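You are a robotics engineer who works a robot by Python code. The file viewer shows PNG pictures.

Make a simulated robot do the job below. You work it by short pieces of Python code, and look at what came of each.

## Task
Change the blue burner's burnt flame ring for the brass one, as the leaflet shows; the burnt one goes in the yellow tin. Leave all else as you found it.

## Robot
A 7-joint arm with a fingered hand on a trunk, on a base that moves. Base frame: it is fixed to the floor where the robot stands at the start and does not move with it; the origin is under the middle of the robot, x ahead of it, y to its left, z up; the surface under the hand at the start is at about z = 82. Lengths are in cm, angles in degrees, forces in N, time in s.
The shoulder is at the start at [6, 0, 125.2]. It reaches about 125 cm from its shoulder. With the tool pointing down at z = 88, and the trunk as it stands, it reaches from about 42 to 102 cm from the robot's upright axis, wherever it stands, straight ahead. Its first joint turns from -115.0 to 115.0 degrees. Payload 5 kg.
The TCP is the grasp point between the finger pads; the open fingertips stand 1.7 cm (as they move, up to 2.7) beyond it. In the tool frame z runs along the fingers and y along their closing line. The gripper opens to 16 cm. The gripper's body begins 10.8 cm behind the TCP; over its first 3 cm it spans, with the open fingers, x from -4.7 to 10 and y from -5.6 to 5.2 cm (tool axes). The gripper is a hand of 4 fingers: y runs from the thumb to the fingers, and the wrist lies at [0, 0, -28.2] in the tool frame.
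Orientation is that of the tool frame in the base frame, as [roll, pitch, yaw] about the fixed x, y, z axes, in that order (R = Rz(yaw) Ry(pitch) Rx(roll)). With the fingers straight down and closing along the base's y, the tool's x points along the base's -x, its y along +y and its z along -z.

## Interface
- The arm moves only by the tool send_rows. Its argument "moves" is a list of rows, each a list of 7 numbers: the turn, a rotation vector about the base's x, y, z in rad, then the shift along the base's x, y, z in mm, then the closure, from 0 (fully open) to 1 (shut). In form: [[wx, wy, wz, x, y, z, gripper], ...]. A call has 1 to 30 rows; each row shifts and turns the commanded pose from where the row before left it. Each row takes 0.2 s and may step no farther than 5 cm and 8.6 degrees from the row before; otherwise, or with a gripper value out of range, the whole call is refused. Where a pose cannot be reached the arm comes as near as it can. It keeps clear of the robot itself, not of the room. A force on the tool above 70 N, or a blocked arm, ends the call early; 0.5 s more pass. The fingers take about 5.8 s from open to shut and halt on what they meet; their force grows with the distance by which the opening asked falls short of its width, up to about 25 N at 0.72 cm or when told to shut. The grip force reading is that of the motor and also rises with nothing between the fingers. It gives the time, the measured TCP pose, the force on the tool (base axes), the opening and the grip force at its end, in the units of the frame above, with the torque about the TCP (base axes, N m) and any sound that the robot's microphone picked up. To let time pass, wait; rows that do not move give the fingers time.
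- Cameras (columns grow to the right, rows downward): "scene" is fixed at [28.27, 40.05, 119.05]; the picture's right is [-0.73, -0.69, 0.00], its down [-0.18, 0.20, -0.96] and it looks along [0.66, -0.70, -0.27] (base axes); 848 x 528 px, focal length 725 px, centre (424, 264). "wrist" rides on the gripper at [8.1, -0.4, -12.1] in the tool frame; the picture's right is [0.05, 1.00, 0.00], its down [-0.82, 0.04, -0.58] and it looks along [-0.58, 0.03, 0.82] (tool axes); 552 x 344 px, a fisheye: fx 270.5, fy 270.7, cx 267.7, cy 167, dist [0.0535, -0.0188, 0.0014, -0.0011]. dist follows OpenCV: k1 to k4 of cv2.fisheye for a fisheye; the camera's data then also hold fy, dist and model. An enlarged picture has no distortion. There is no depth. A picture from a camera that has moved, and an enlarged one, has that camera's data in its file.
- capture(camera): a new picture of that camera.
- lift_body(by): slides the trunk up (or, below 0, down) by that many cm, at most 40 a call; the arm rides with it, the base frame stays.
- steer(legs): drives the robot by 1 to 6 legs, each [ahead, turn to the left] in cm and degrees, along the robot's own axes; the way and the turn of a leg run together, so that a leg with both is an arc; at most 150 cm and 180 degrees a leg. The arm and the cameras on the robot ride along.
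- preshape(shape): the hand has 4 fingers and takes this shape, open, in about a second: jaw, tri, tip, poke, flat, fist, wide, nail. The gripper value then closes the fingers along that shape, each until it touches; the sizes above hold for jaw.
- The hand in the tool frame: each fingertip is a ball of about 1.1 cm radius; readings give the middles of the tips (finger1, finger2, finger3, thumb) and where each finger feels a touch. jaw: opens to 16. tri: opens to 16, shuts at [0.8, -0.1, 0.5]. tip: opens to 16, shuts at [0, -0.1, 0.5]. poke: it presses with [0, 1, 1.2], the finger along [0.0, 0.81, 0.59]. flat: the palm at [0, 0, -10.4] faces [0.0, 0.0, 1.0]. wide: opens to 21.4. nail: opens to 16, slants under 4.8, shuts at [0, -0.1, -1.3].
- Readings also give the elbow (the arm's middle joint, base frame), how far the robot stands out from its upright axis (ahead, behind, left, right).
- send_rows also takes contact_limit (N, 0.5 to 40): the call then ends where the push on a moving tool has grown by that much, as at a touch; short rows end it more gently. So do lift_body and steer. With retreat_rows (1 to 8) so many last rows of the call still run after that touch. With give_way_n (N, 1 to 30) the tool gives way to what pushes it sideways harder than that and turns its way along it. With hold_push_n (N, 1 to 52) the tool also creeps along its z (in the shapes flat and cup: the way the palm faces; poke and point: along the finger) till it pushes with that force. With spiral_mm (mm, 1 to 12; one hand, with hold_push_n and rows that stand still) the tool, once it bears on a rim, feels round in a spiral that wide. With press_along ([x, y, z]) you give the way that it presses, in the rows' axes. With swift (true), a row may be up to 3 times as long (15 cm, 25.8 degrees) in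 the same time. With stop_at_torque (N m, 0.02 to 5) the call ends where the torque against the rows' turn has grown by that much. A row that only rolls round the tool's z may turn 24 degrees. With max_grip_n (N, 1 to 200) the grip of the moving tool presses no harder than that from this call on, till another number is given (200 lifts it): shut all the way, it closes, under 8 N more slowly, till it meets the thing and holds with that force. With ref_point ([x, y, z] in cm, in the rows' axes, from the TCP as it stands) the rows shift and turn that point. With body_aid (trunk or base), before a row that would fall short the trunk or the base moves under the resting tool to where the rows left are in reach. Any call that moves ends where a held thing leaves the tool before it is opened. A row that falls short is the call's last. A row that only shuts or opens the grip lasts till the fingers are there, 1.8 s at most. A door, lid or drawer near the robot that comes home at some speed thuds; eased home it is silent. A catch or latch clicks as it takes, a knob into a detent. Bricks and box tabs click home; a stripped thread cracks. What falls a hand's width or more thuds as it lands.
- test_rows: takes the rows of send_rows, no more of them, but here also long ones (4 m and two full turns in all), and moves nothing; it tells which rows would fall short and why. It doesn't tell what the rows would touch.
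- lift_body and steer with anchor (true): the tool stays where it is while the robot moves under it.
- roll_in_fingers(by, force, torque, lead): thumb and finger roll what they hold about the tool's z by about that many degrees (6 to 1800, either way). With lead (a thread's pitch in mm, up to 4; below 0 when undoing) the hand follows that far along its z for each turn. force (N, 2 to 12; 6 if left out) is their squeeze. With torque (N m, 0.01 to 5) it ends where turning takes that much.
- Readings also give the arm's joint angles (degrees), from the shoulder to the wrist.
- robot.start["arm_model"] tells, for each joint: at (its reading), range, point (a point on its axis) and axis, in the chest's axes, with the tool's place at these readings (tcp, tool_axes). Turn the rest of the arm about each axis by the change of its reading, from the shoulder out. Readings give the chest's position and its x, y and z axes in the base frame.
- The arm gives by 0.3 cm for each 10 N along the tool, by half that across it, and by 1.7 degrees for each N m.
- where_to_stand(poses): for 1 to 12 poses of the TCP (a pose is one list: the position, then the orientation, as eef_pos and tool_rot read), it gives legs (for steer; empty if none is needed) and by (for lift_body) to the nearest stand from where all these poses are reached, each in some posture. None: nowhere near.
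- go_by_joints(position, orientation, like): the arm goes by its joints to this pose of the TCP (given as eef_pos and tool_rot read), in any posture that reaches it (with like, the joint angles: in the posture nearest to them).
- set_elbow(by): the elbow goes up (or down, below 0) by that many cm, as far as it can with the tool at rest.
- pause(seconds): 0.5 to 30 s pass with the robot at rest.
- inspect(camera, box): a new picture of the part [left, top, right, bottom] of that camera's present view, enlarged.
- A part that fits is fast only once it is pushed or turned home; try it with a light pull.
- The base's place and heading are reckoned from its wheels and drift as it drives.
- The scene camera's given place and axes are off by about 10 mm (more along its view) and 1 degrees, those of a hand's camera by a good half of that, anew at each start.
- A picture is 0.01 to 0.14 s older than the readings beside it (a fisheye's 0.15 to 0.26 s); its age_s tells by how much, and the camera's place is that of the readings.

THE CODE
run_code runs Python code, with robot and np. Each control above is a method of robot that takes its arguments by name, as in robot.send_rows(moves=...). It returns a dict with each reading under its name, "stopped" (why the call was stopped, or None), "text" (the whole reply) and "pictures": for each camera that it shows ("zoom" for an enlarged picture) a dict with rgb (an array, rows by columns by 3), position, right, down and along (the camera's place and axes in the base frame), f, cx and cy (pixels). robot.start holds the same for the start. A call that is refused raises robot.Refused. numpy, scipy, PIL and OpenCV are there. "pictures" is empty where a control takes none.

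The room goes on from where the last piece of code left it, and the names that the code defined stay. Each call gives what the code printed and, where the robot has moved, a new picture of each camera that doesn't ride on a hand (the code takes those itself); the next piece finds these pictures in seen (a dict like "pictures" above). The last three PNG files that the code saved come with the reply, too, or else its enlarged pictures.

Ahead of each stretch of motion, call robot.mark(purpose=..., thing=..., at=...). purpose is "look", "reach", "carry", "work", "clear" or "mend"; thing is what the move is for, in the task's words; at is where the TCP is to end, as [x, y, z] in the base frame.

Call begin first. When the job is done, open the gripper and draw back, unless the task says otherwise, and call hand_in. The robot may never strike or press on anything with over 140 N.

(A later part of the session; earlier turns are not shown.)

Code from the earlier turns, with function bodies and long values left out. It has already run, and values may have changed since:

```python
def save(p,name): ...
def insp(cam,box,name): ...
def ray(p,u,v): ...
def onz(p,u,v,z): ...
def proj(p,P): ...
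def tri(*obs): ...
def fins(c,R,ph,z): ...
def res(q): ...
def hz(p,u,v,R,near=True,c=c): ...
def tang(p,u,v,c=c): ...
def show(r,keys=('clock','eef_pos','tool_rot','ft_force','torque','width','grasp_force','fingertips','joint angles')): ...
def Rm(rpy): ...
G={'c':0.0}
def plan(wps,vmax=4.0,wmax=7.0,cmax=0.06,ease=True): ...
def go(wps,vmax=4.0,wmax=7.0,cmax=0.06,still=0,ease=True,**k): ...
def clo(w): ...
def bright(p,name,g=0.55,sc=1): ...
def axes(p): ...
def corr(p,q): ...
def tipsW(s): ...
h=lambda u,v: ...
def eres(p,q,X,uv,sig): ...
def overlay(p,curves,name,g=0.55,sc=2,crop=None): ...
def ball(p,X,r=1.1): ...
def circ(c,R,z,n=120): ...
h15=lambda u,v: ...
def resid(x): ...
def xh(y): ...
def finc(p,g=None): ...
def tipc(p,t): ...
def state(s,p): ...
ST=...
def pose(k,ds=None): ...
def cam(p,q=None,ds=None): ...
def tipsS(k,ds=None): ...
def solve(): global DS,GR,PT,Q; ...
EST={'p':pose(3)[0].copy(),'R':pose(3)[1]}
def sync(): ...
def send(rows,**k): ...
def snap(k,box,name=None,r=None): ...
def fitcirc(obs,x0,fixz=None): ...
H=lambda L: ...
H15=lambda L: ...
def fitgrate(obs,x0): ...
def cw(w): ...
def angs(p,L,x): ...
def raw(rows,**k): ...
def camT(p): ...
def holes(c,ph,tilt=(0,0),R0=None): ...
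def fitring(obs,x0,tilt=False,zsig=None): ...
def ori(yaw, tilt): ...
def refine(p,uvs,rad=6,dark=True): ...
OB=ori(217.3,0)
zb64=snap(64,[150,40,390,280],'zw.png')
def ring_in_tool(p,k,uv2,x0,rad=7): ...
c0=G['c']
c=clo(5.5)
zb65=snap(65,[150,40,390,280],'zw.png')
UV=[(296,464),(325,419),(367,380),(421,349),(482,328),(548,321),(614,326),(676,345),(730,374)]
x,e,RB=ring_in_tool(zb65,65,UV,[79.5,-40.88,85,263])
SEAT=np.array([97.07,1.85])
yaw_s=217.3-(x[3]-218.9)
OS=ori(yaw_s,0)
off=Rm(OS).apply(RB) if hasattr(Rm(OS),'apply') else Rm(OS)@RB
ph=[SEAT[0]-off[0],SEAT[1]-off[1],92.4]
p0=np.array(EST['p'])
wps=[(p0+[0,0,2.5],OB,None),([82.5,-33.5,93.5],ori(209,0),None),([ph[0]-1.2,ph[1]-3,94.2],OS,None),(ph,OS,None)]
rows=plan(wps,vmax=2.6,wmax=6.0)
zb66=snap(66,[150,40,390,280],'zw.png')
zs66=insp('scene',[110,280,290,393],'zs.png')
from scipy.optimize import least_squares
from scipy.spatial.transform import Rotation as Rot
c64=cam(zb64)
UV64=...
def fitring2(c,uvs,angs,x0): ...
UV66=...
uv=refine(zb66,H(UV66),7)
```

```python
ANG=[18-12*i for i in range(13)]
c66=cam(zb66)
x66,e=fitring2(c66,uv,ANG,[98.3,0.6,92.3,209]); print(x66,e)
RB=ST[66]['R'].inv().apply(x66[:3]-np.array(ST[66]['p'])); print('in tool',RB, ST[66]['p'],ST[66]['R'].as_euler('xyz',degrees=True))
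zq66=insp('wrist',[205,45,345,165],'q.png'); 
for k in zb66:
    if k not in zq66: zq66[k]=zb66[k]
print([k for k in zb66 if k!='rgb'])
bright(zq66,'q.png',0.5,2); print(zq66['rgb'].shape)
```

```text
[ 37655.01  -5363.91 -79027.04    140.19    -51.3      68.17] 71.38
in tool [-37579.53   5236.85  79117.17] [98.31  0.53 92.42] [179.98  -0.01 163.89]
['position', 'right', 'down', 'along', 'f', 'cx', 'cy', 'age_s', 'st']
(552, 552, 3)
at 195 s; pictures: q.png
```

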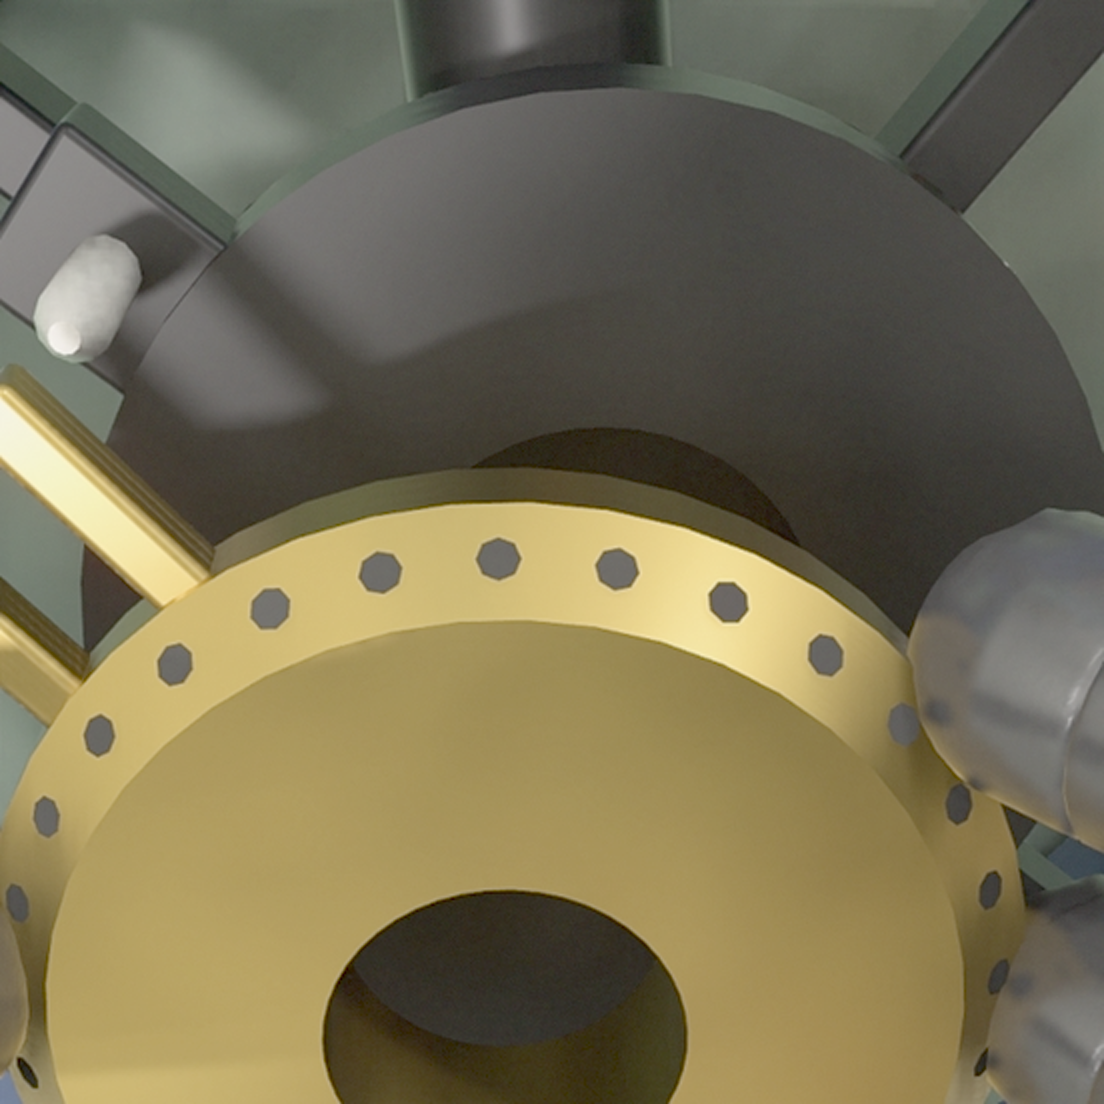

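```python
print(np.array(proj(c66,np.array([98.3,0.6,92.3]))).shape)
def PJ(c,P):
    P=np.atleast_2d(P)-np.array(c['position'])
    z=P@np.array(c['along'])
    return np.c_[c['cx']+c['f']*(P@np.array(c['right']))/z, c['cy']+c['f']*(P@np.array(c['down']))/z]
print(PJ(c66,[98.3,0.6,92.3]),proj(c66,np.array([98.3,0.6,92.3])))
def fitring2(c,uvs,angs,x0):
    def f(x):
        R=Rot.from_euler('xy',x[4:6],degrees=True)
        a=np.radians(np.array(angs)+x[3])
        P=R.apply(np.c_[3.95*np.cos(a),3.95*np.sin(a),0*a])+x[:3]
        return (PJ(c,P)-np.array(uvs)).ravel()
    s=least_squares(f,list(x0)+[0,0]); return np.round(s.x,3),round(float(np.sqrt(np.mean(s.fun**2))),2)
x66,e=fitring2(c66,uv,ANG,[98.3,0.6,92.3,209]); print(x66,e)
RB=ST[66]['R'].inv().apply(x66[:3]-np.array(ST[66]['p'])); print('in tool',RB)
cq=cam(zq66)
UQ=[(47,816),(99,735),(174,663),(270,608),(380,572),(498,558),(617,568),(728,602),(825,654),(903,723),(959,803),(990,888),(998,977)]
print(fitring2(cq,H(UQ),ANG,[98.3,0.6,92.3,209]))
body=[(81,590),(108,445),(124,396),(160,332),(226,250),(300,186),(400,130),(500,98),(600,88),(700,94),(800,121),(900,170),(962,213),(1008,265),(1060,345),(1100,445)]
hole=[(475,465),(520,441),(570,429),(610,427),(660,434),(710,454),(760,492),(797,538)]
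def circ(P):
    A=np.c_[2*P[:,0],2*P[:,1],np.ones(len(P))]; s=np.linalg.lstsq(A,(P[:,:2]**2).sum(1),rcond=None)[0]
    R=np.sqrt(s[2]+s[0]**2+s[1]**2); return np.round([s[0],s[1],R,np.std(np.hypot(P[:,0]-s[0],P[:,1]-s[1]))],3)
for z in (88.0,88.2,88.4):
    Pb=np.array([onz(cq,*q,z) for q in H(body)]); Ph=np.array([onz(cq,*q,z) for q in H(hole)])
    cb_=circ(Pb); pin=onz(cq,*h(63,339),z+1.7); pb=onz(cq,*h(101,275),z-0.15)
    print(z,cb_,circ(Ph),np.round(np.hypot(*(Ph[:,:2]-cb_[:2]).T),2),pin,pb,np.degrees(np.arctan2(pin[1]-cb_[1],pin[0]-cb_[0]))%360)
```

```text
(1, 2)
[[270.92 285.98]] [[270.92 285.98]]
[ 98.41   0.64  92.33 209.49  -0.19   0.61] 0.21
in tool [-0.06  0.13  0.09]
(array([ 98.42,   0.64,  92.32, 209.51,  -0.1 ,   0.5 ]), 0.23)
88.0 [97.29  1.81  4.83  0.01] [97.3   1.8   2.1   0.01] [2.09 2.1  2.09 2.09 2.09 2.08 2.07 2.1 ] [93.06 -1.64 89.7 ] [93.03 -1.64 87.85] 219.17685205943056
88.2 [97.2   1.82  4.78  0.01] [97.21  1.81  2.08  0.01] [2.06 2.07 2.07 2.06 2.06 2.06 2.05 2.07] [93.01 -1.58 89.9 ] [93.   -1.59 88.05] 219.10024990434147
88.4 [97.11  1.83  4.72  0.01] [97.12  1.82  2.06  0.01] [2.04 2.05 2.04 2.04 2.04 2.03 2.03 2.05] [92.97 -1.53 90.1 ] [92.96 -1.54 88.25] 219.02862206982158
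at 195 s; pictures: none, as the robot has not moved
```

```python
zs66b=insp('scene',[140,290,260,365],'zs.png'); bright(zs66b,'zs.png',0.55,2)
print(zs66b['rgb'].shape)
```

```text
(528, 848, 3)
at 195 s; pictures: zs.png
```

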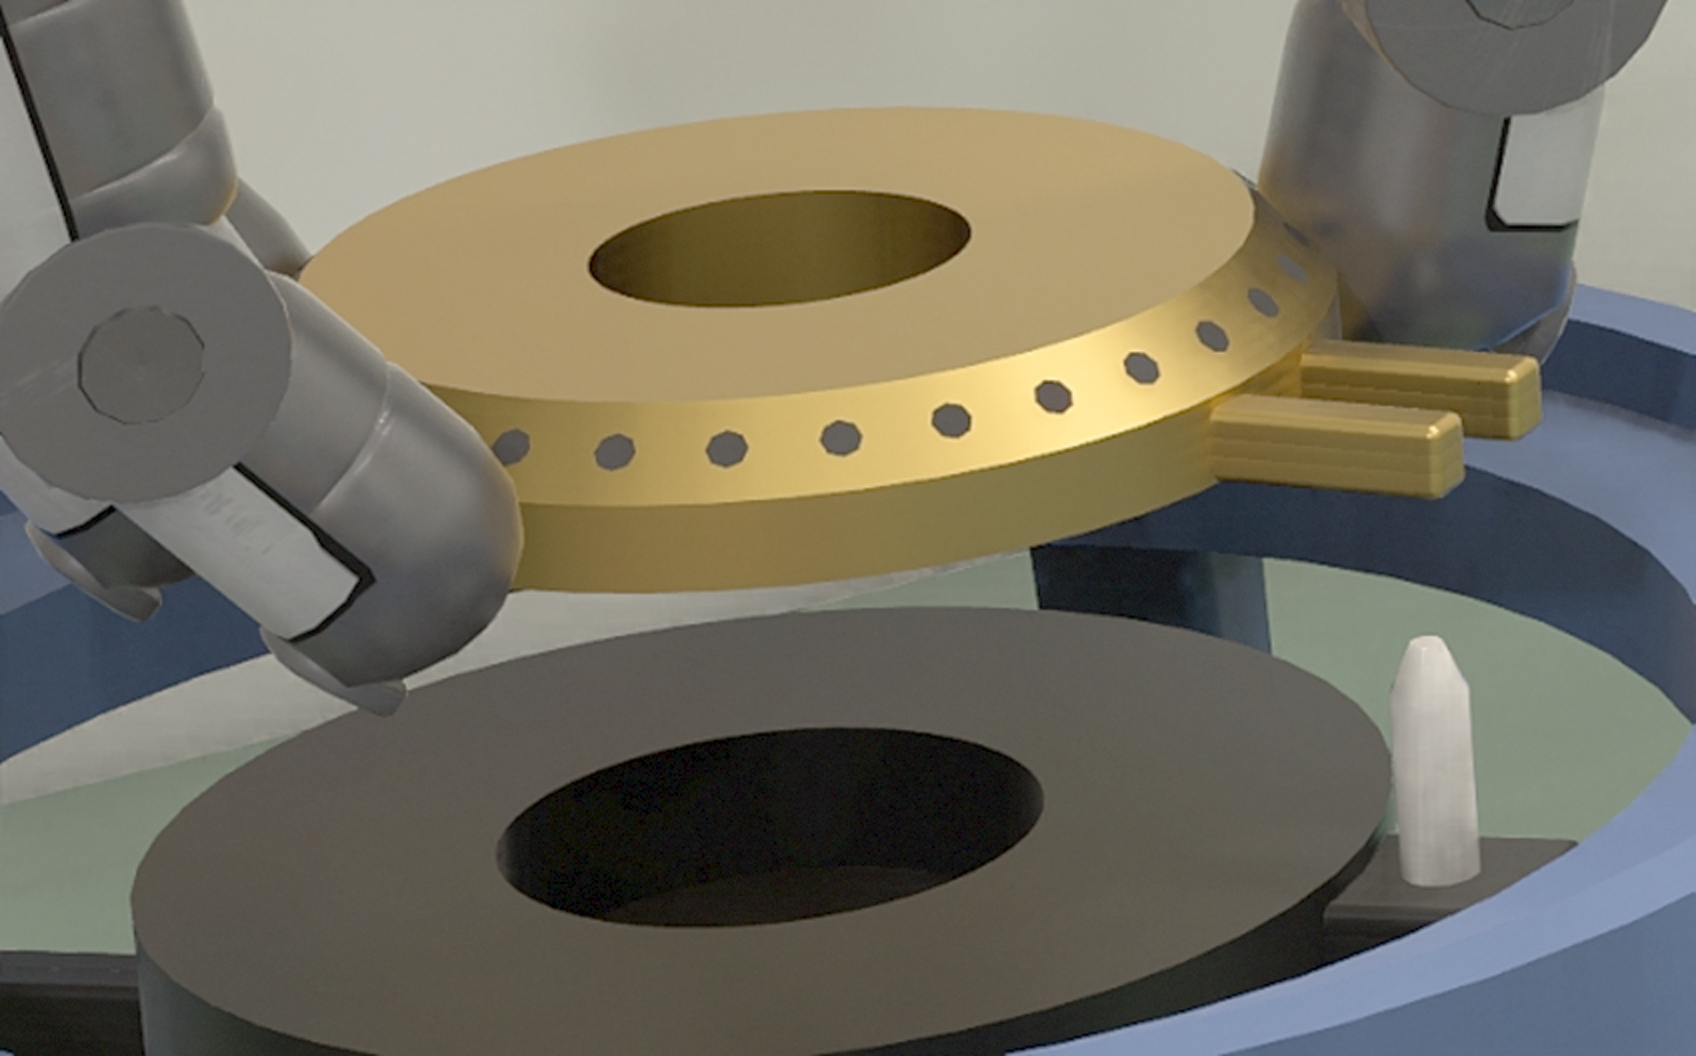

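```python
cs=dict(cam(zs66b))
US=[(1263,302),(1211,335),(1141,368),(1053,397),(951,420),(841,438),(727,449),(615,452)]
# which holes? try index shifts
def ringpts(x,angs,R=3.95,dz=0):
    Rr=Rot.from_euler('xy',x[4:6],degrees=True); a=np.radians(np.array(angs)+x[3])
    return Rr.apply(np.c_[R*np.cos(a),R*np.sin(a),dz+0*a])+x[:3]
for a0 in (18,6,-6):
    d=PJ(cs,ringpts(x66,[a0-12*i for i in range(8)]))-np.array(H(US)); print(a0,d.mean(0),d.std(0))
d=PJ(cs,ringpts(x66,[6-12*i for i in range(8)]))-np.array(H(US))
cs['cx']-=d.mean(0)[0]; cs['cy']-=d.mean(0)[1]
sb=[(132,900),(160,830),(250,765),(500,660),(750,617),(950,606),(1150,622),(1280,660),(1360,712),(1391,770),(1370,835),(1300,897),(1150,972),(1000,1020),(330,1052),(200,997)]
sh=[(496,853),(540,800),(650,752),(750,732),(850,727),(950,740),(1020,768),(1044,800),(1020,840),(940,885),(820,917),(700,927),(600,918),(520,888)]
def f(x):
    r=[]
    for c,pts,R in ((cq,body,x[3]),(cq,hole,x[4]),(cs,sb,x[3]),(cs,sh,x[4])):
        a=np.radians(np.arange(0,360,0.1)); U=PJ(c,np.c_[x[0]+R*np.cos(a),x[1]+R*np.sin(a),x[2]+0*a])
        for q in H(pts):
            dd=np.hypot(*(U-q).T); i=dd.argmin(); t=U[(i+1)%len(U)]-U[i-1]; n=np.array([t[1],-t[0]])/np.linalg.norm(t); r.append((np.array(q)-U[i])@n)
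    return np.array(r)
s=least_squares(f,[97.15,1.82,88.3,4.75,2.06],diff_step=1e-4); print(s.x, np.std(s.fun))
print('pin',tri((cq,*h(63,339)),(cs,*h(1426,640))) )
# ring's top hole, rim edges
sr=[(588,265),(640,222),(730,198),(830,190),(920,201),(971,232),(930,270),(840,297),(730,307),(630,295)]
for z in (92.55,92.65,92.75): print(z,circ(np.array([onz(cs,*q,z) for q in H(sr)])))
wr=[(325,1030),(355,960),(420,910),(505,890),(590,908),(657,960),(687,1030)]
for z in (92.55,92.65,92.75): print(z,circ(np.array([onz(cq,*q,z) for q in H(wr)])))
for z in (91.2,91.3,91.4,91.9,92.0):
    print(z,[np.round(np.hypot(*(onz(c,*h(*q),z)[:2]-x66[:2])),2) for c,q in ((cs,(800,585)),(cs,(800,498)),(cq,(500,467)),(cq,(500,502)))])
```

```text
18 [ 41.74 -28.58] [14.06  5.56]
6 [ -0.92 -16.98] [1.09 0.35]
-6 [-48.34  -7.75] [11.57  6.19]
[97.08  1.84 88.5   4.7   2.03] 1.2047277369829
pin (array([92.95, -1.49, 90.2 ]), [0.02, 0.02])
92.55 [98.61  0.52  1.43  0.01]
92.65 [98.34  0.67  1.42  0.01]
92.75 [98.07  0.82  1.42  0.01]
92.55 [98.47  0.64  1.44  0.01]
92.65 [98.4   0.66  1.43  0.01]
92.75 [98.33  0.67  1.42  0.01]
91.2 [np.float64(3.84), np.float64(1.87), np.float64(4.19), np.float64(3.92)]
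91.3 [np.float64(4.12), np.float64(2.16), np.float64(4.22), np.float64(3.96)]
91.4 [np.float64(4.4), np.float64(2.44), np.float64(4.26), np.float64(4.0)]
91.9 [np.float64(5.79), np.float64(3.87), np.float64(4.43), np.float64(4.18)]
92.0 [np.float64(6.06), np.float64(4.15), np.float64(4.46), np.float64(4.21)]
at 195 s; pictures: none, as the robot has not moved
```

```python
robot.mark(purpose='carry',thing='brass flame ring',at=[96.99,1.73,90.0])
dyaw=218.9-209.5
Rn=Rot.from_euler('z',dyaw,degrees=True)*ST[66]['R']
pt=np.array([97.08,1.84,0])-Rn.apply(RB); d=pt-np.array(ST[66]['p']); d[2]=0; print(pt,d)
w=np.array([0.15,0.3,0.3,0.2,0.05]); dz=np.array([0.1,0.2,0.3,0.35,0.25])
rows=[[0,0,float(np.radians(dyaw)*a),float(d[0]*10*a),float(d[1]*10*a),float(-b*10),G['c']] for a,b in zip(w,dz)]
r=send(rows)
zq67=snap(67,[205,45,345,165],'q.png')
zs67=insp('scene',[140,295,260,370],'zs.png'); bright(zs67,'zs.png',0.55,2)
```

```text
[97.    1.71  0.09] [-1.31  1.18  0.  ]
clock: 196.5
eef_pos: [96.97, 1.73, 91.04]
tool_rot: [-179.9, -0.1, 173.2]
ft_force: [0.4, -0.4, -4.3]
torque: [-0.02, 0.02, 0.0]
width: 6.87
grasp_force: 20.0
fingertips: [[2.97, 4.03, 0.63], [-0.04, 5.03, 0.71], [-3.01, 4.24, 0.58], [0.03, -4.78, 0.35]]
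touch: [[2.54, 3.28, 0.59], [-0.06, 4.23, 0.66], [-2.59, 3.49, 0.62], [-0.05, -3.94, 0.45]]
joint angles: [8.2, 57.4, 15.5, 79.5, -18.4, 45.6, -69.8]
joints allow a turn about the tool's z of: [290.0, -120.0]
stopped: None | aimed [96.98  1.71 91.21] est [96.98  1.72 91.16]
at 196 s; pictures: scene, q.png, zs.png
```

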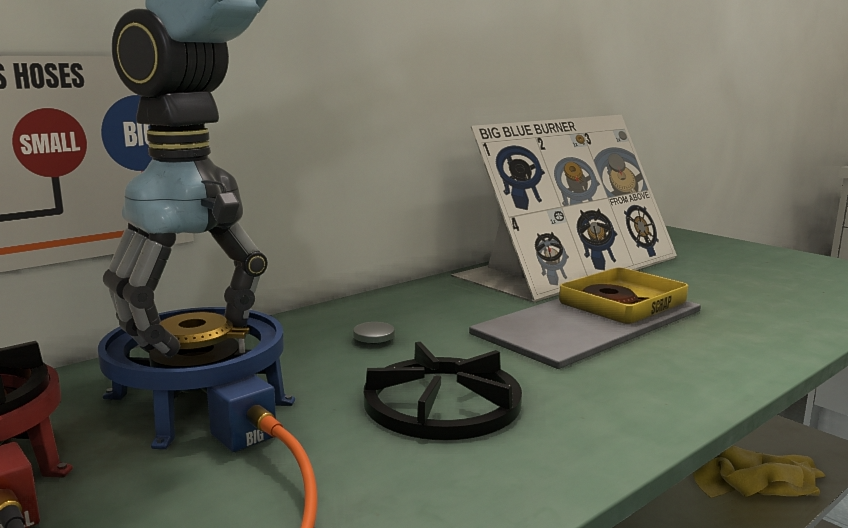

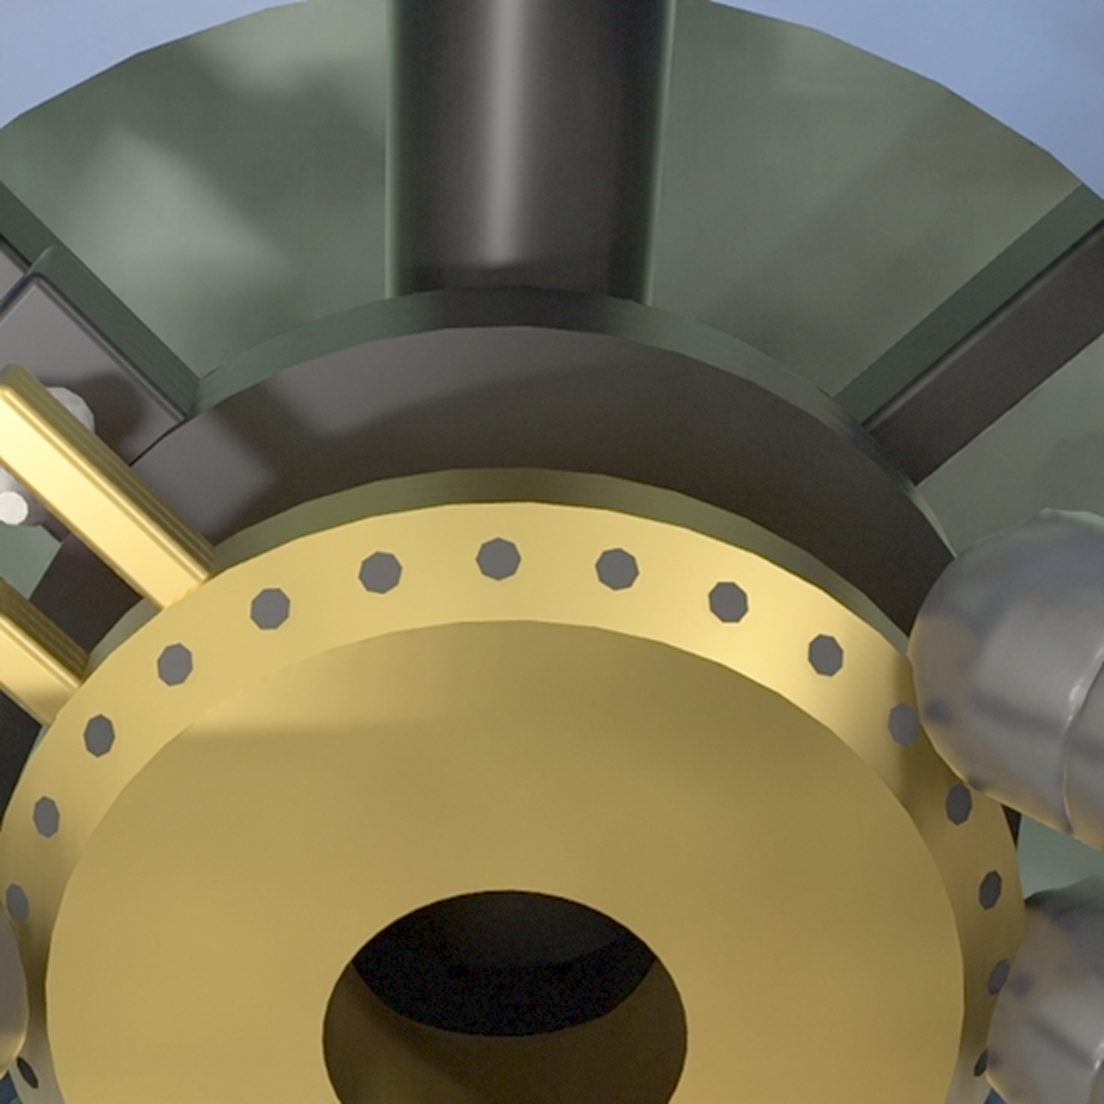

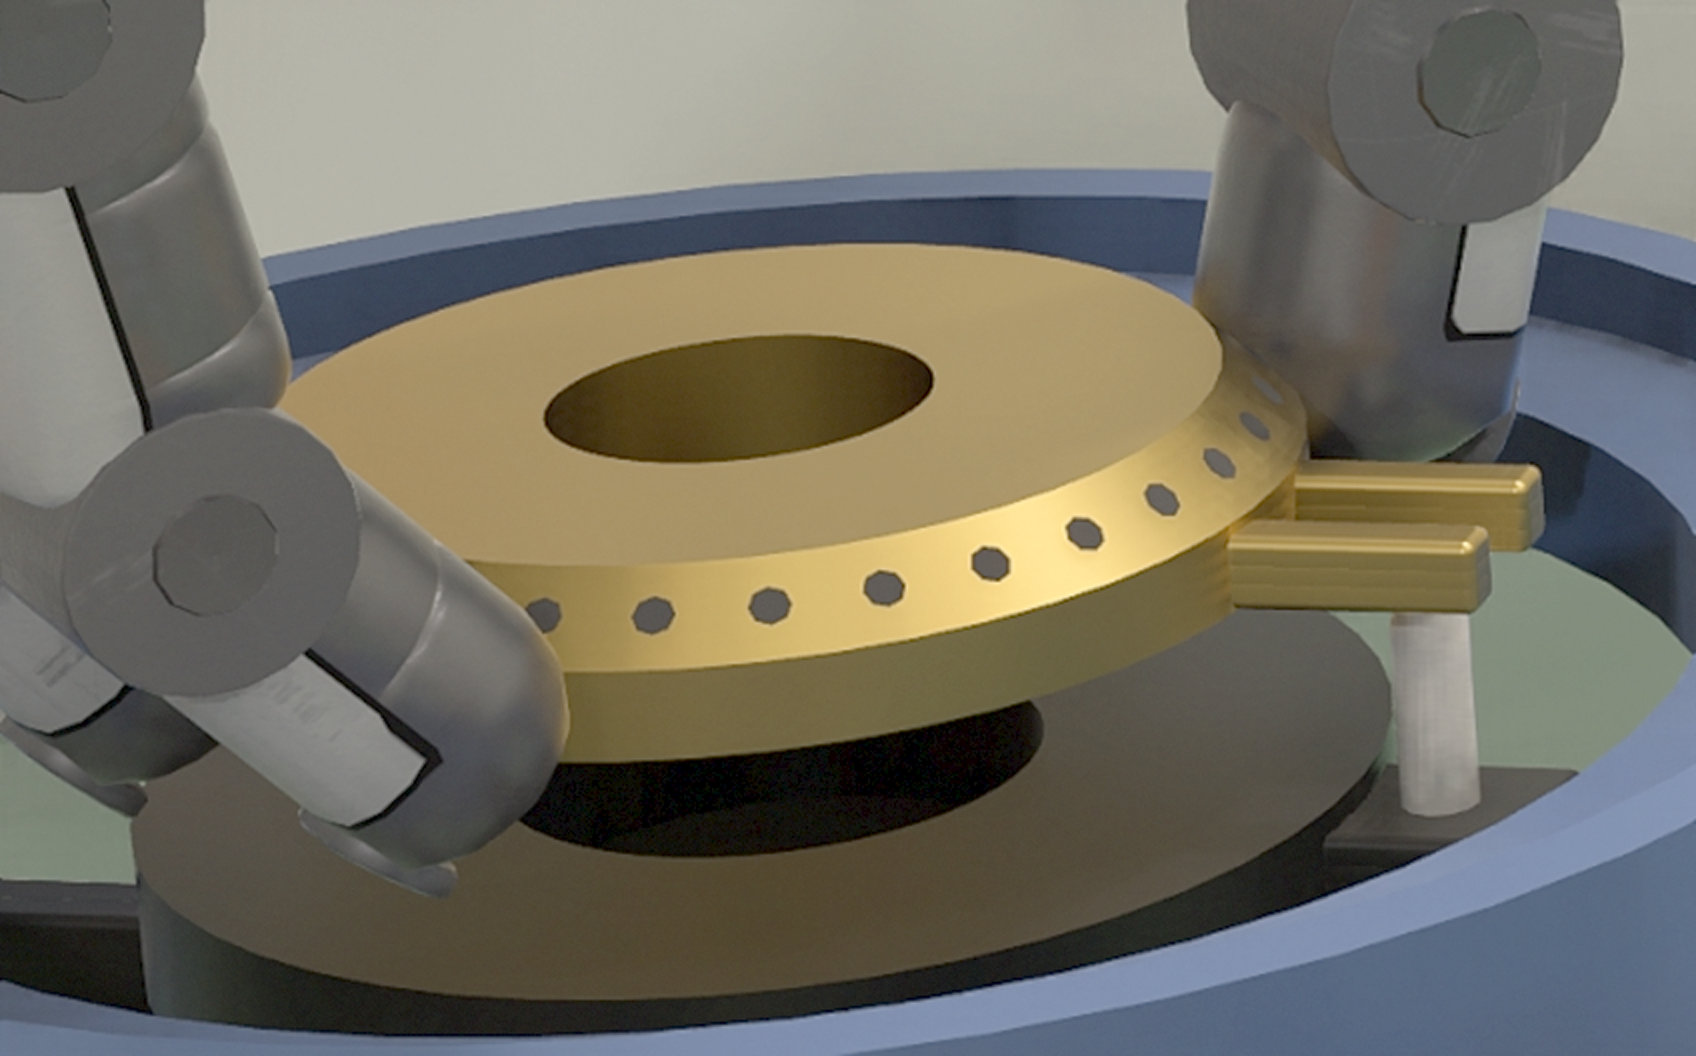

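```python
cq=cam(zq67)
x67,e=fitring2(cq,H(UQ),ANG,[97,1.8,91.1,219]); print(x67,e)
cs=dict(cam(zs67))
US=[(1254,425),(1219,462),(1161,499),(1085,533),(990,564),(884,587),(769,605),(654,615)]
d=PJ(cs,ringpts(x67,[6-12*i for i in range(8)]))-np.array(H(US)); print(d.mean(0),d.std(0))
cs['cx']-=d.mean(0)[0]; cs['cy']-=d.mean(0)[1]
body=[(30,598),(63,540),(133,465),(188,420),(260,382),(350,347),(430,330),(520,326),(600,333),(690,353),(770,386),(850,432),(916,486),(952,540)]
sb=[(132,830),(160,892),(250,948),(400,985),(600,999),(800,987),(1000,950),(1150,902),(1300,827),(1370,764),(1391,700),(1360,641),(1300,598)]
sh=[(520,818),(600,847),(700,857),(820,847),(940,815),(1020,769),(1044,730)]
def seatfit(sets,x0):
    def f(x):
        r=[]
        for c,pts,R in sets:
            a=np.radians(np.arange(0,360,0.1)); U=PJ(c,np.c_[x[0]+R*np.cos(a),x[1]+R*np.sin(a),x[2]+0*a])
            for q in H(pts):
                dd=np.hypot(*(U-q).T); i=dd.argmin(); t=U[(i+1)%len(U)]-U[i-1]; n=np.array([t[1],-t[0]])/np.linalg.norm(t); r.append((np.array(q)-U[i])@n)
        return np.array(r)
    s=least_squares(f,x0,diff_step=1e-4); return np.round(s.x,3),np.std(s.fun)
print(seatfit([(cq,body,4.7),(cs,sb,4.7),(cs,sh,2.03)],[97.08,1.84,88.5]))
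print(seatfit([(cq,body,4.7)],[97.08,1.84,88.5]))
for z in (90.1,90.2): 
    P=onz(cq,*h(12,507),z); print(P,np.degrees(np.arctan2(P[1]-x67[1],P[0]-x67[0]))%360)
```

```text
[ 97.09   1.88  90.97 218.86  -0.3    0.61] 0.23
[ 1.51 -5.39] [0.54 0.67]
(array([96.97,  1.9 , 88.35]), np.float64(1.3739736543091976))
(array([96.91,  1.93, 88.68]), np.float64(0.8318804795902504))
[92.87 -1.44 90.1 ] 218.19928845540684
[92.84 -1.41 90.2 ] 217.73780608352092
at 196 s; pictures: none, as the robot has not moved
```

```python
c=G['c']
rows=[[0,0,0.003,-0.7,0.1,-2.0,c],[0,0,0.002,-0.4,0.1,-2.5,c]]+[[0,0,0,0,0,-1.6,c]]*8
z0=EST['p'][2]
r=send(rows,contact_limit=5)
zq68=snap(68,[170,45,370,245],'q.png')
zs68=insp('scene',[140,295,260,370],'zs.png'); bright(zs68,'zs.png',0.55,2)
```

```text
clock: 198.8
eef_pos: [96.86, 1.83, 90.11]
tool_rot: [-180.0, -0.1, 173.3]
ft_force: [-0.9, -0.2, -0.8]
torque: [0.02, 0.04, -0.01]
width: 6.86
grasp_force: 20.0
fingertips: [[2.97, 4.03, 0.63], [-0.04, 5.03, 0.71], [-3.01, 4.24, 0.58], [0.03, -4.78, 0.35]]
touch: [[2.6, 3.33, 0.63], [-0.01, 4.32, 0.68], [-2.54, 3.44, 0.58], [-0.08, -3.92, 0.55]]
joint angles: [8.2, 58.1, 15.4, 79.5, -18.5, 45.0, -69.8]
joints allow a turn about the tool's z of: [290.0, -120.0]
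stopped in row 9: the force on the tool changed by as much as was asked; the commanded pose now lies on the row's line, as far along as the tool got
stopped: stopped in row 9: the force on the tool changed by as much as was asked; the commanded pose now lies on the row's line, as far along as the tool got | aimed [96.87  1.74 89.43] est [96.86  1.83 90.11]
at 199 s; pictures: scene, q.png, zs.png
```

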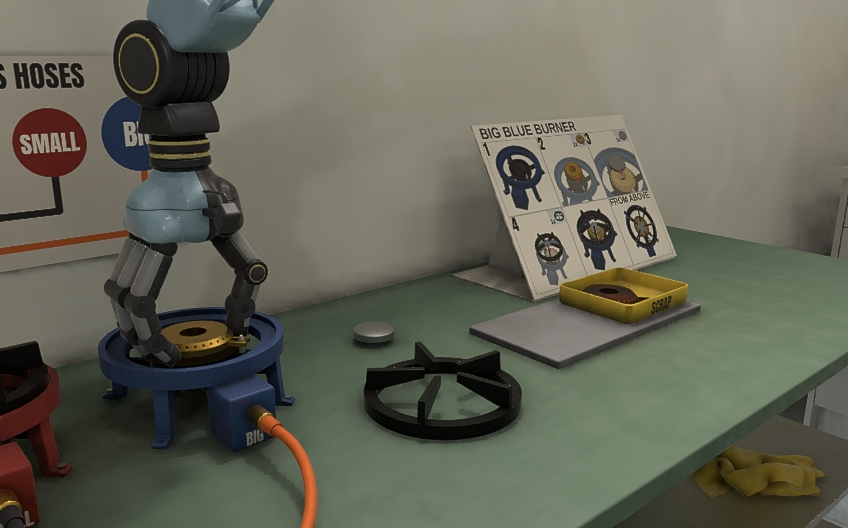

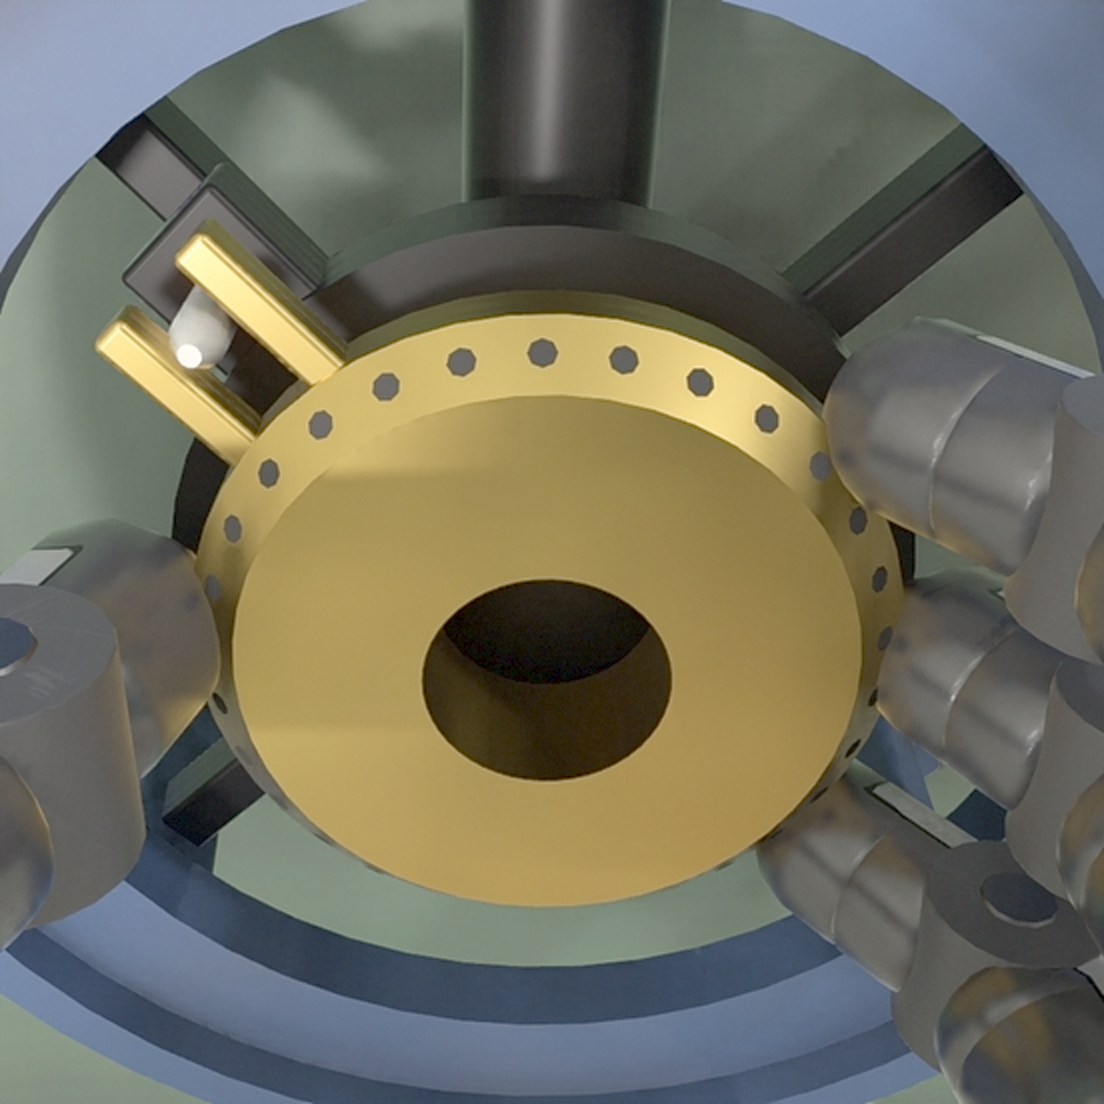

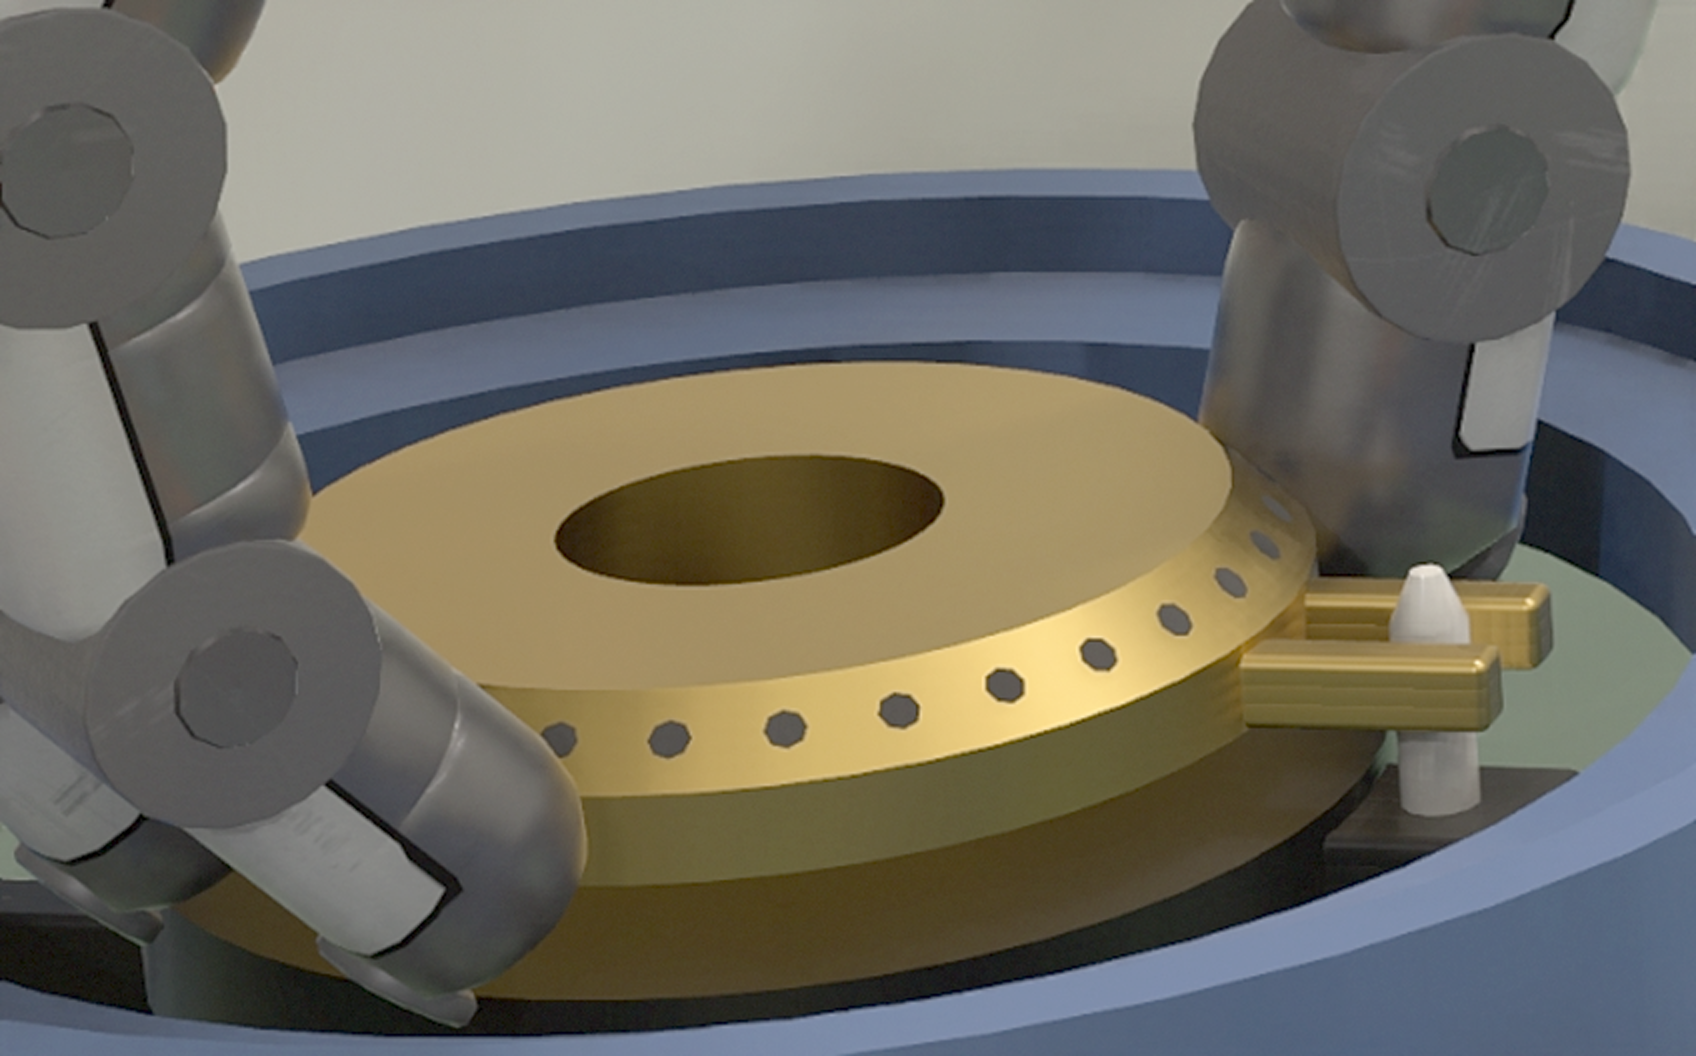

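```python
cq=cam(zq68)
UQ8=[(232,528),(268,472),(320,424),(386,386),(461,361),(542,352),(623,359),(700,382),(766,418),(820,465),(858,520),(880,578),(886,638)]
x68,e=fitring2(cq,H(UQ8),ANG,[97,1.8,90.1,219]); print(x68,e)
cs=dict(cam(zs68))
US=[(1265,544),(1230,582),(1174,619),(1099,654),(1005,685),(899,710),(785,728),(669,739)]
d=PJ(cs,ringpts(x68,[6-12*i for i in range(8)]))-np.array(H(US)); print(d.mean(0),d.std(0))
cs['cx']-=d.mean(0)[0]; cs['cy']-=d.mean(0)[1]
body=[(173,530),(178,480),(193,436),(310,295),(380,257),(460,233),(550,225),(640,233),(720,258),(790,295),(845,345),(912,520),(915,560)]
print(seatfit([(cq,body,4.7),(cs,sb,4.7),(cs,sh,2.03)],[97.08,1.84,88.5]))
print(seatfit([(cq,body,4.7)],[97.08,1.84,88.5]))
# bottom edge of the ring's bore, from the picture on the board
x64,e=fitring2(c64,refine(zb64,H(UV64),7),ANG[:12],[79.5,-40.9,85,263]); print(x64,e)
print(seatfit([(c64,[(450,553),(470,578),(500,594),(535,599),(570,593),(598,577),(618,553)],1.43)],[79.54,-40.86,83.3]))
print(seatfit([(c64,[(431,594),(450,549),(490,521),(533,513),(580,522),(617,550),(635,594),(615,645),(575,670),(533,677),(490,670),(450,644)],1.43)],[79.54,-40.86,85.3]))
for z in (83.1,83.2,83.3,83.4): print(z,[round(float(np.hypot(*(onz(c64,*q,z)[:2]-x64[:2]))),2) for q in H([(450,553),(470,578),(500,594),(535,599),(570,593),(598,577),(618,553)])])
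q=insp('wrist',[245,135,295,185],'q2.png'); bright(q,'q2.png',0.35,1)
```

```text
[ 96.94   1.92  89.98 218.94  -0.03   0.93] 0.16
[ 2.94 -2.45] [0.82 0.33]
(array([96.91,  1.9 , 88.32]), np.float64(1.2208220085218613))
(array([96.9 ,  1.89, 88.32]), np.float64(1.4053896296365416))
[ 79.54 -40.86  85.06 263.17  -0.22  -0.52] 0.08
(array([ 79.43, -40.95,  83.56]), np.float64(0.13526358979210554))
(array([ 79.42, -40.94,  85.54]), np.float64(0.2825650326981496))
83.1 [1.54, 1.6, 1.62, 1.62, 1.61, 1.58, 1.54]
83.2 [1.5, 1.54, 1.55, 1.55, 1.55, 1.52, 1.5]
83.3 [1.46, 1.48, 1.49, 1.48, 1.48, 1.47, 1.47]
83.4 [1.43, 1.43, 1.42, 1.4, 1.41, 1.42, 1.44]
at 199 s; pictures: q2.png
```

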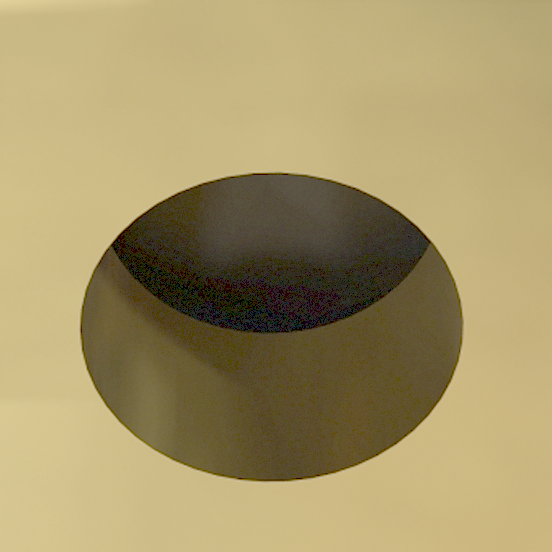

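```python
robot.mark(purpose='work',thing='brass flame ring',at=[96.86,1.8,89.7])
c=G['c']
r=send([[0,0,0,0,0,0,c]]*5,hold_push_n=6,spiral_mm=3)
zq69=snap(69,[170,45,370,245],'q.png')
zs69=insp('scene',[140,295,260,370],'zs.png'); bright(zs69,'zs.png',0.55,2)
```

```text
clock: 215.9
eef_pos: [96.88, 1.77, 89.98]
tool_rot: [179.6, 0.0, 173.4]
ft_force: [1.3, 2.0, 2.9]
mean force: [0.39, 0.13, 1.06]
torque: [0.23, -0.09, 0.07]
width: 6.89
grasp_force: 20.4
fingertips: [[2.97, 4.03, 0.63], [0.01, 5.13, 0.65], [-3.01, 4.24, 0.58], [0.03, -4.78, 0.35]]
touch: [[2.59, 3.48, 0.9], [-0.01, 4.36, 0.56], [-2.54, 3.71, 1.07], [-0.05, -3.83, 0.61]]
joint angles: [8.6, 58.1, 15.6, 79.7, -18.5, 44.6, -70.2]
joints allow a turn about the tool's z of: [290.0, -120.0]
the tool went since the first touch: [0.0, -0.1, -0.07]
stopped: None | aimed [96.86  1.83 90.11] est [96.88  1.77 89.98]
at 216 s; pictures: scene, q.png, zs.png
```

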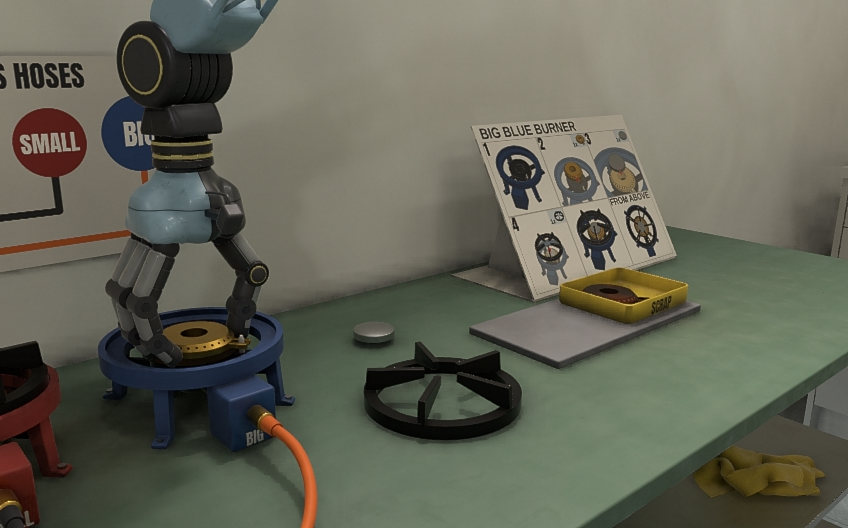

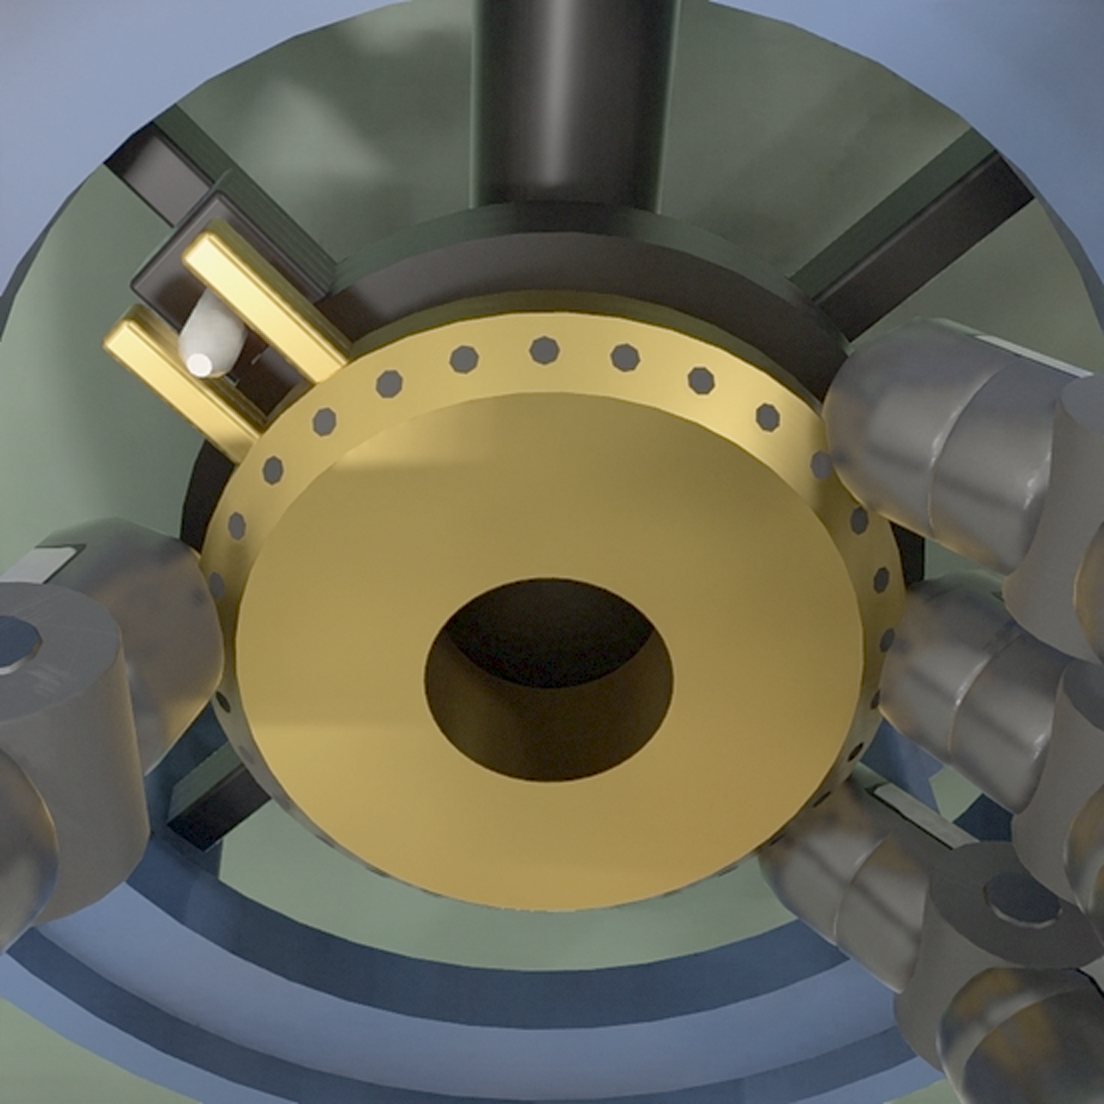

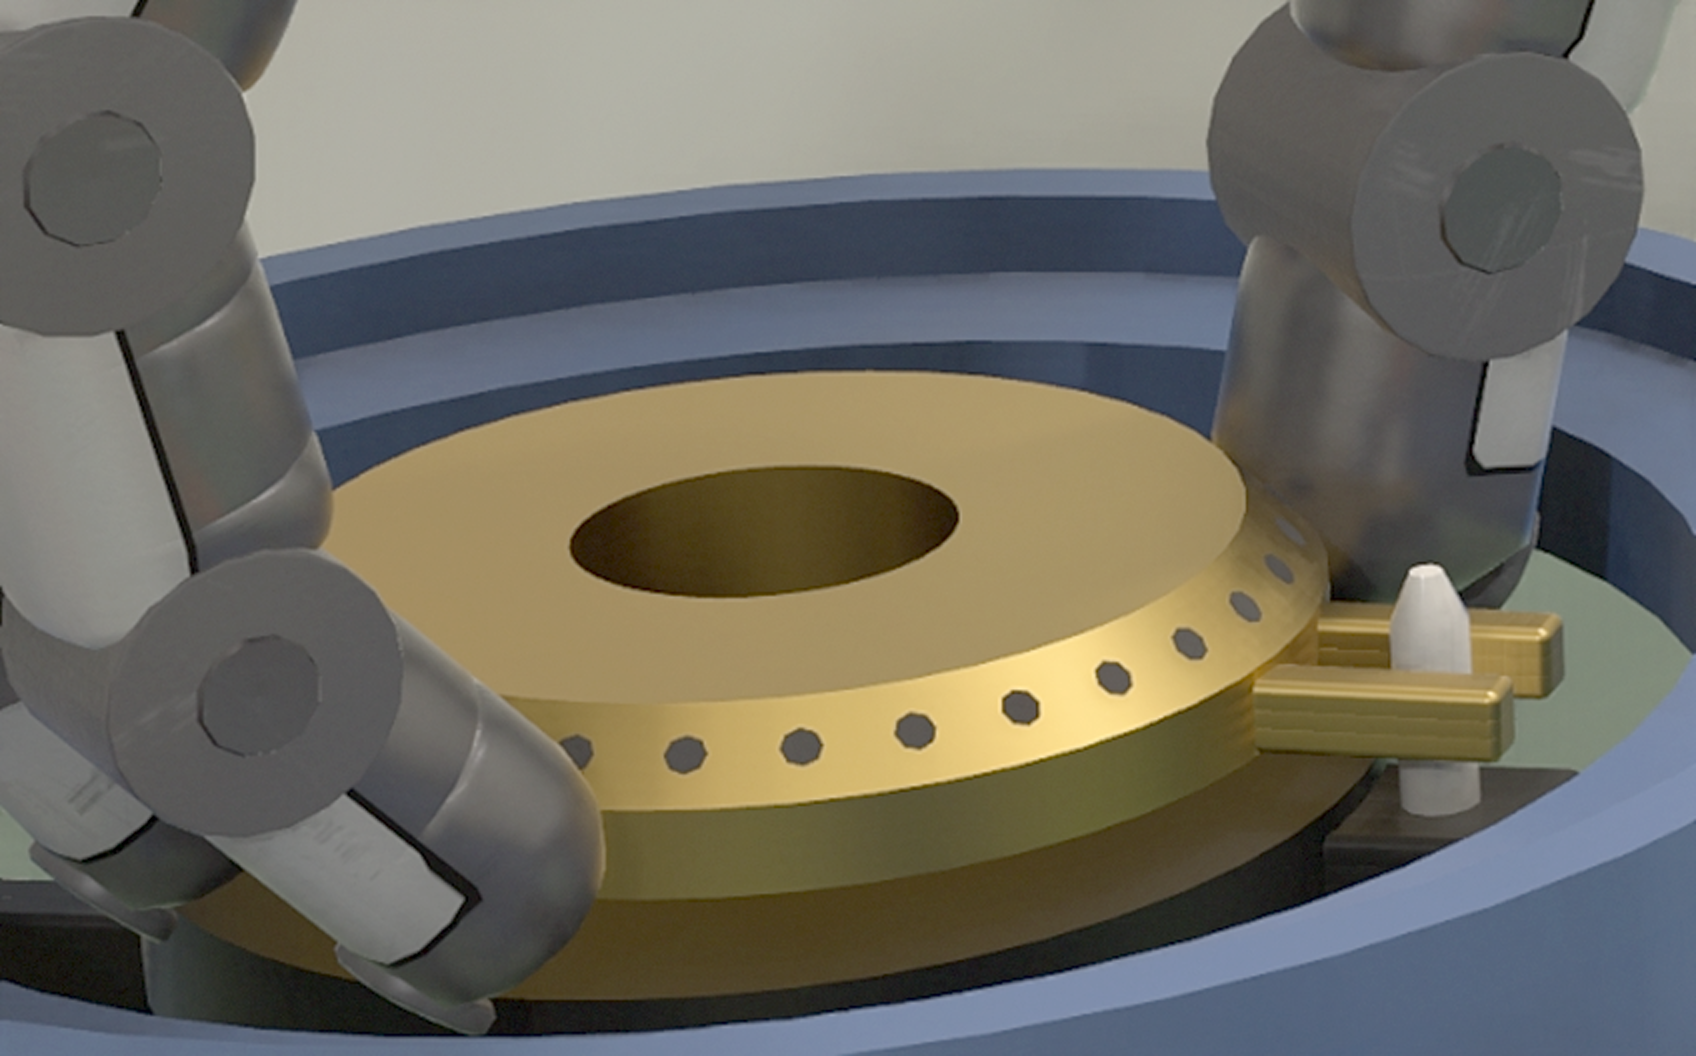

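```python
cq=cam(zq69)
UQ9=[(236,525),(272,469),(324,421),(389,383),(464,358),(544,350),(625,357),(701,380),(767,417),(821,464),(859,520),(881,579),(886,640)]
x69,e=fitring2(cq,H(UQ9),ANG,[97,1.8,90.1,219]); print(x69,e)
cs=dict(cam(zs69))
US=[(1280,568),(1245,606),(1189,643),(1114,677),(1020,707),(915,731),(801,746),(685,754)]
d=PJ(cs,ringpts(x69,[6-12*i for i in range(8)]))-np.array(H(US)); print(d.mean(0),d.std(0))
cs['cx']-=d.mean(0)[0]; cs['cy']-=d.mean(0)[1]
body=[(181,535),(187,480),(201,440),(318,302),(390,263),(470,239),(560,232),(650,240),(730,265),(800,302),(848,345),(921,530),(925,568)]
print(seatfit([(cq,body,4.7),(cs,sb,4.7),(cs,sh,2.03)],[97.08,1.84,88.5]))
print(ringpts(x69,[0],0,-1.68))
```

```text
[ 97.     1.86  89.86 219.03   0.66  -0.52] 0.15
[-2.71 -2.56] [0.82 0.7 ]
(array([97.  ,  1.94, 88.31]), np.float64(1.1753060024986597))
[[97.02  1.88 88.19]]
at 216 s; pictures: none, as the robot has not moved
```

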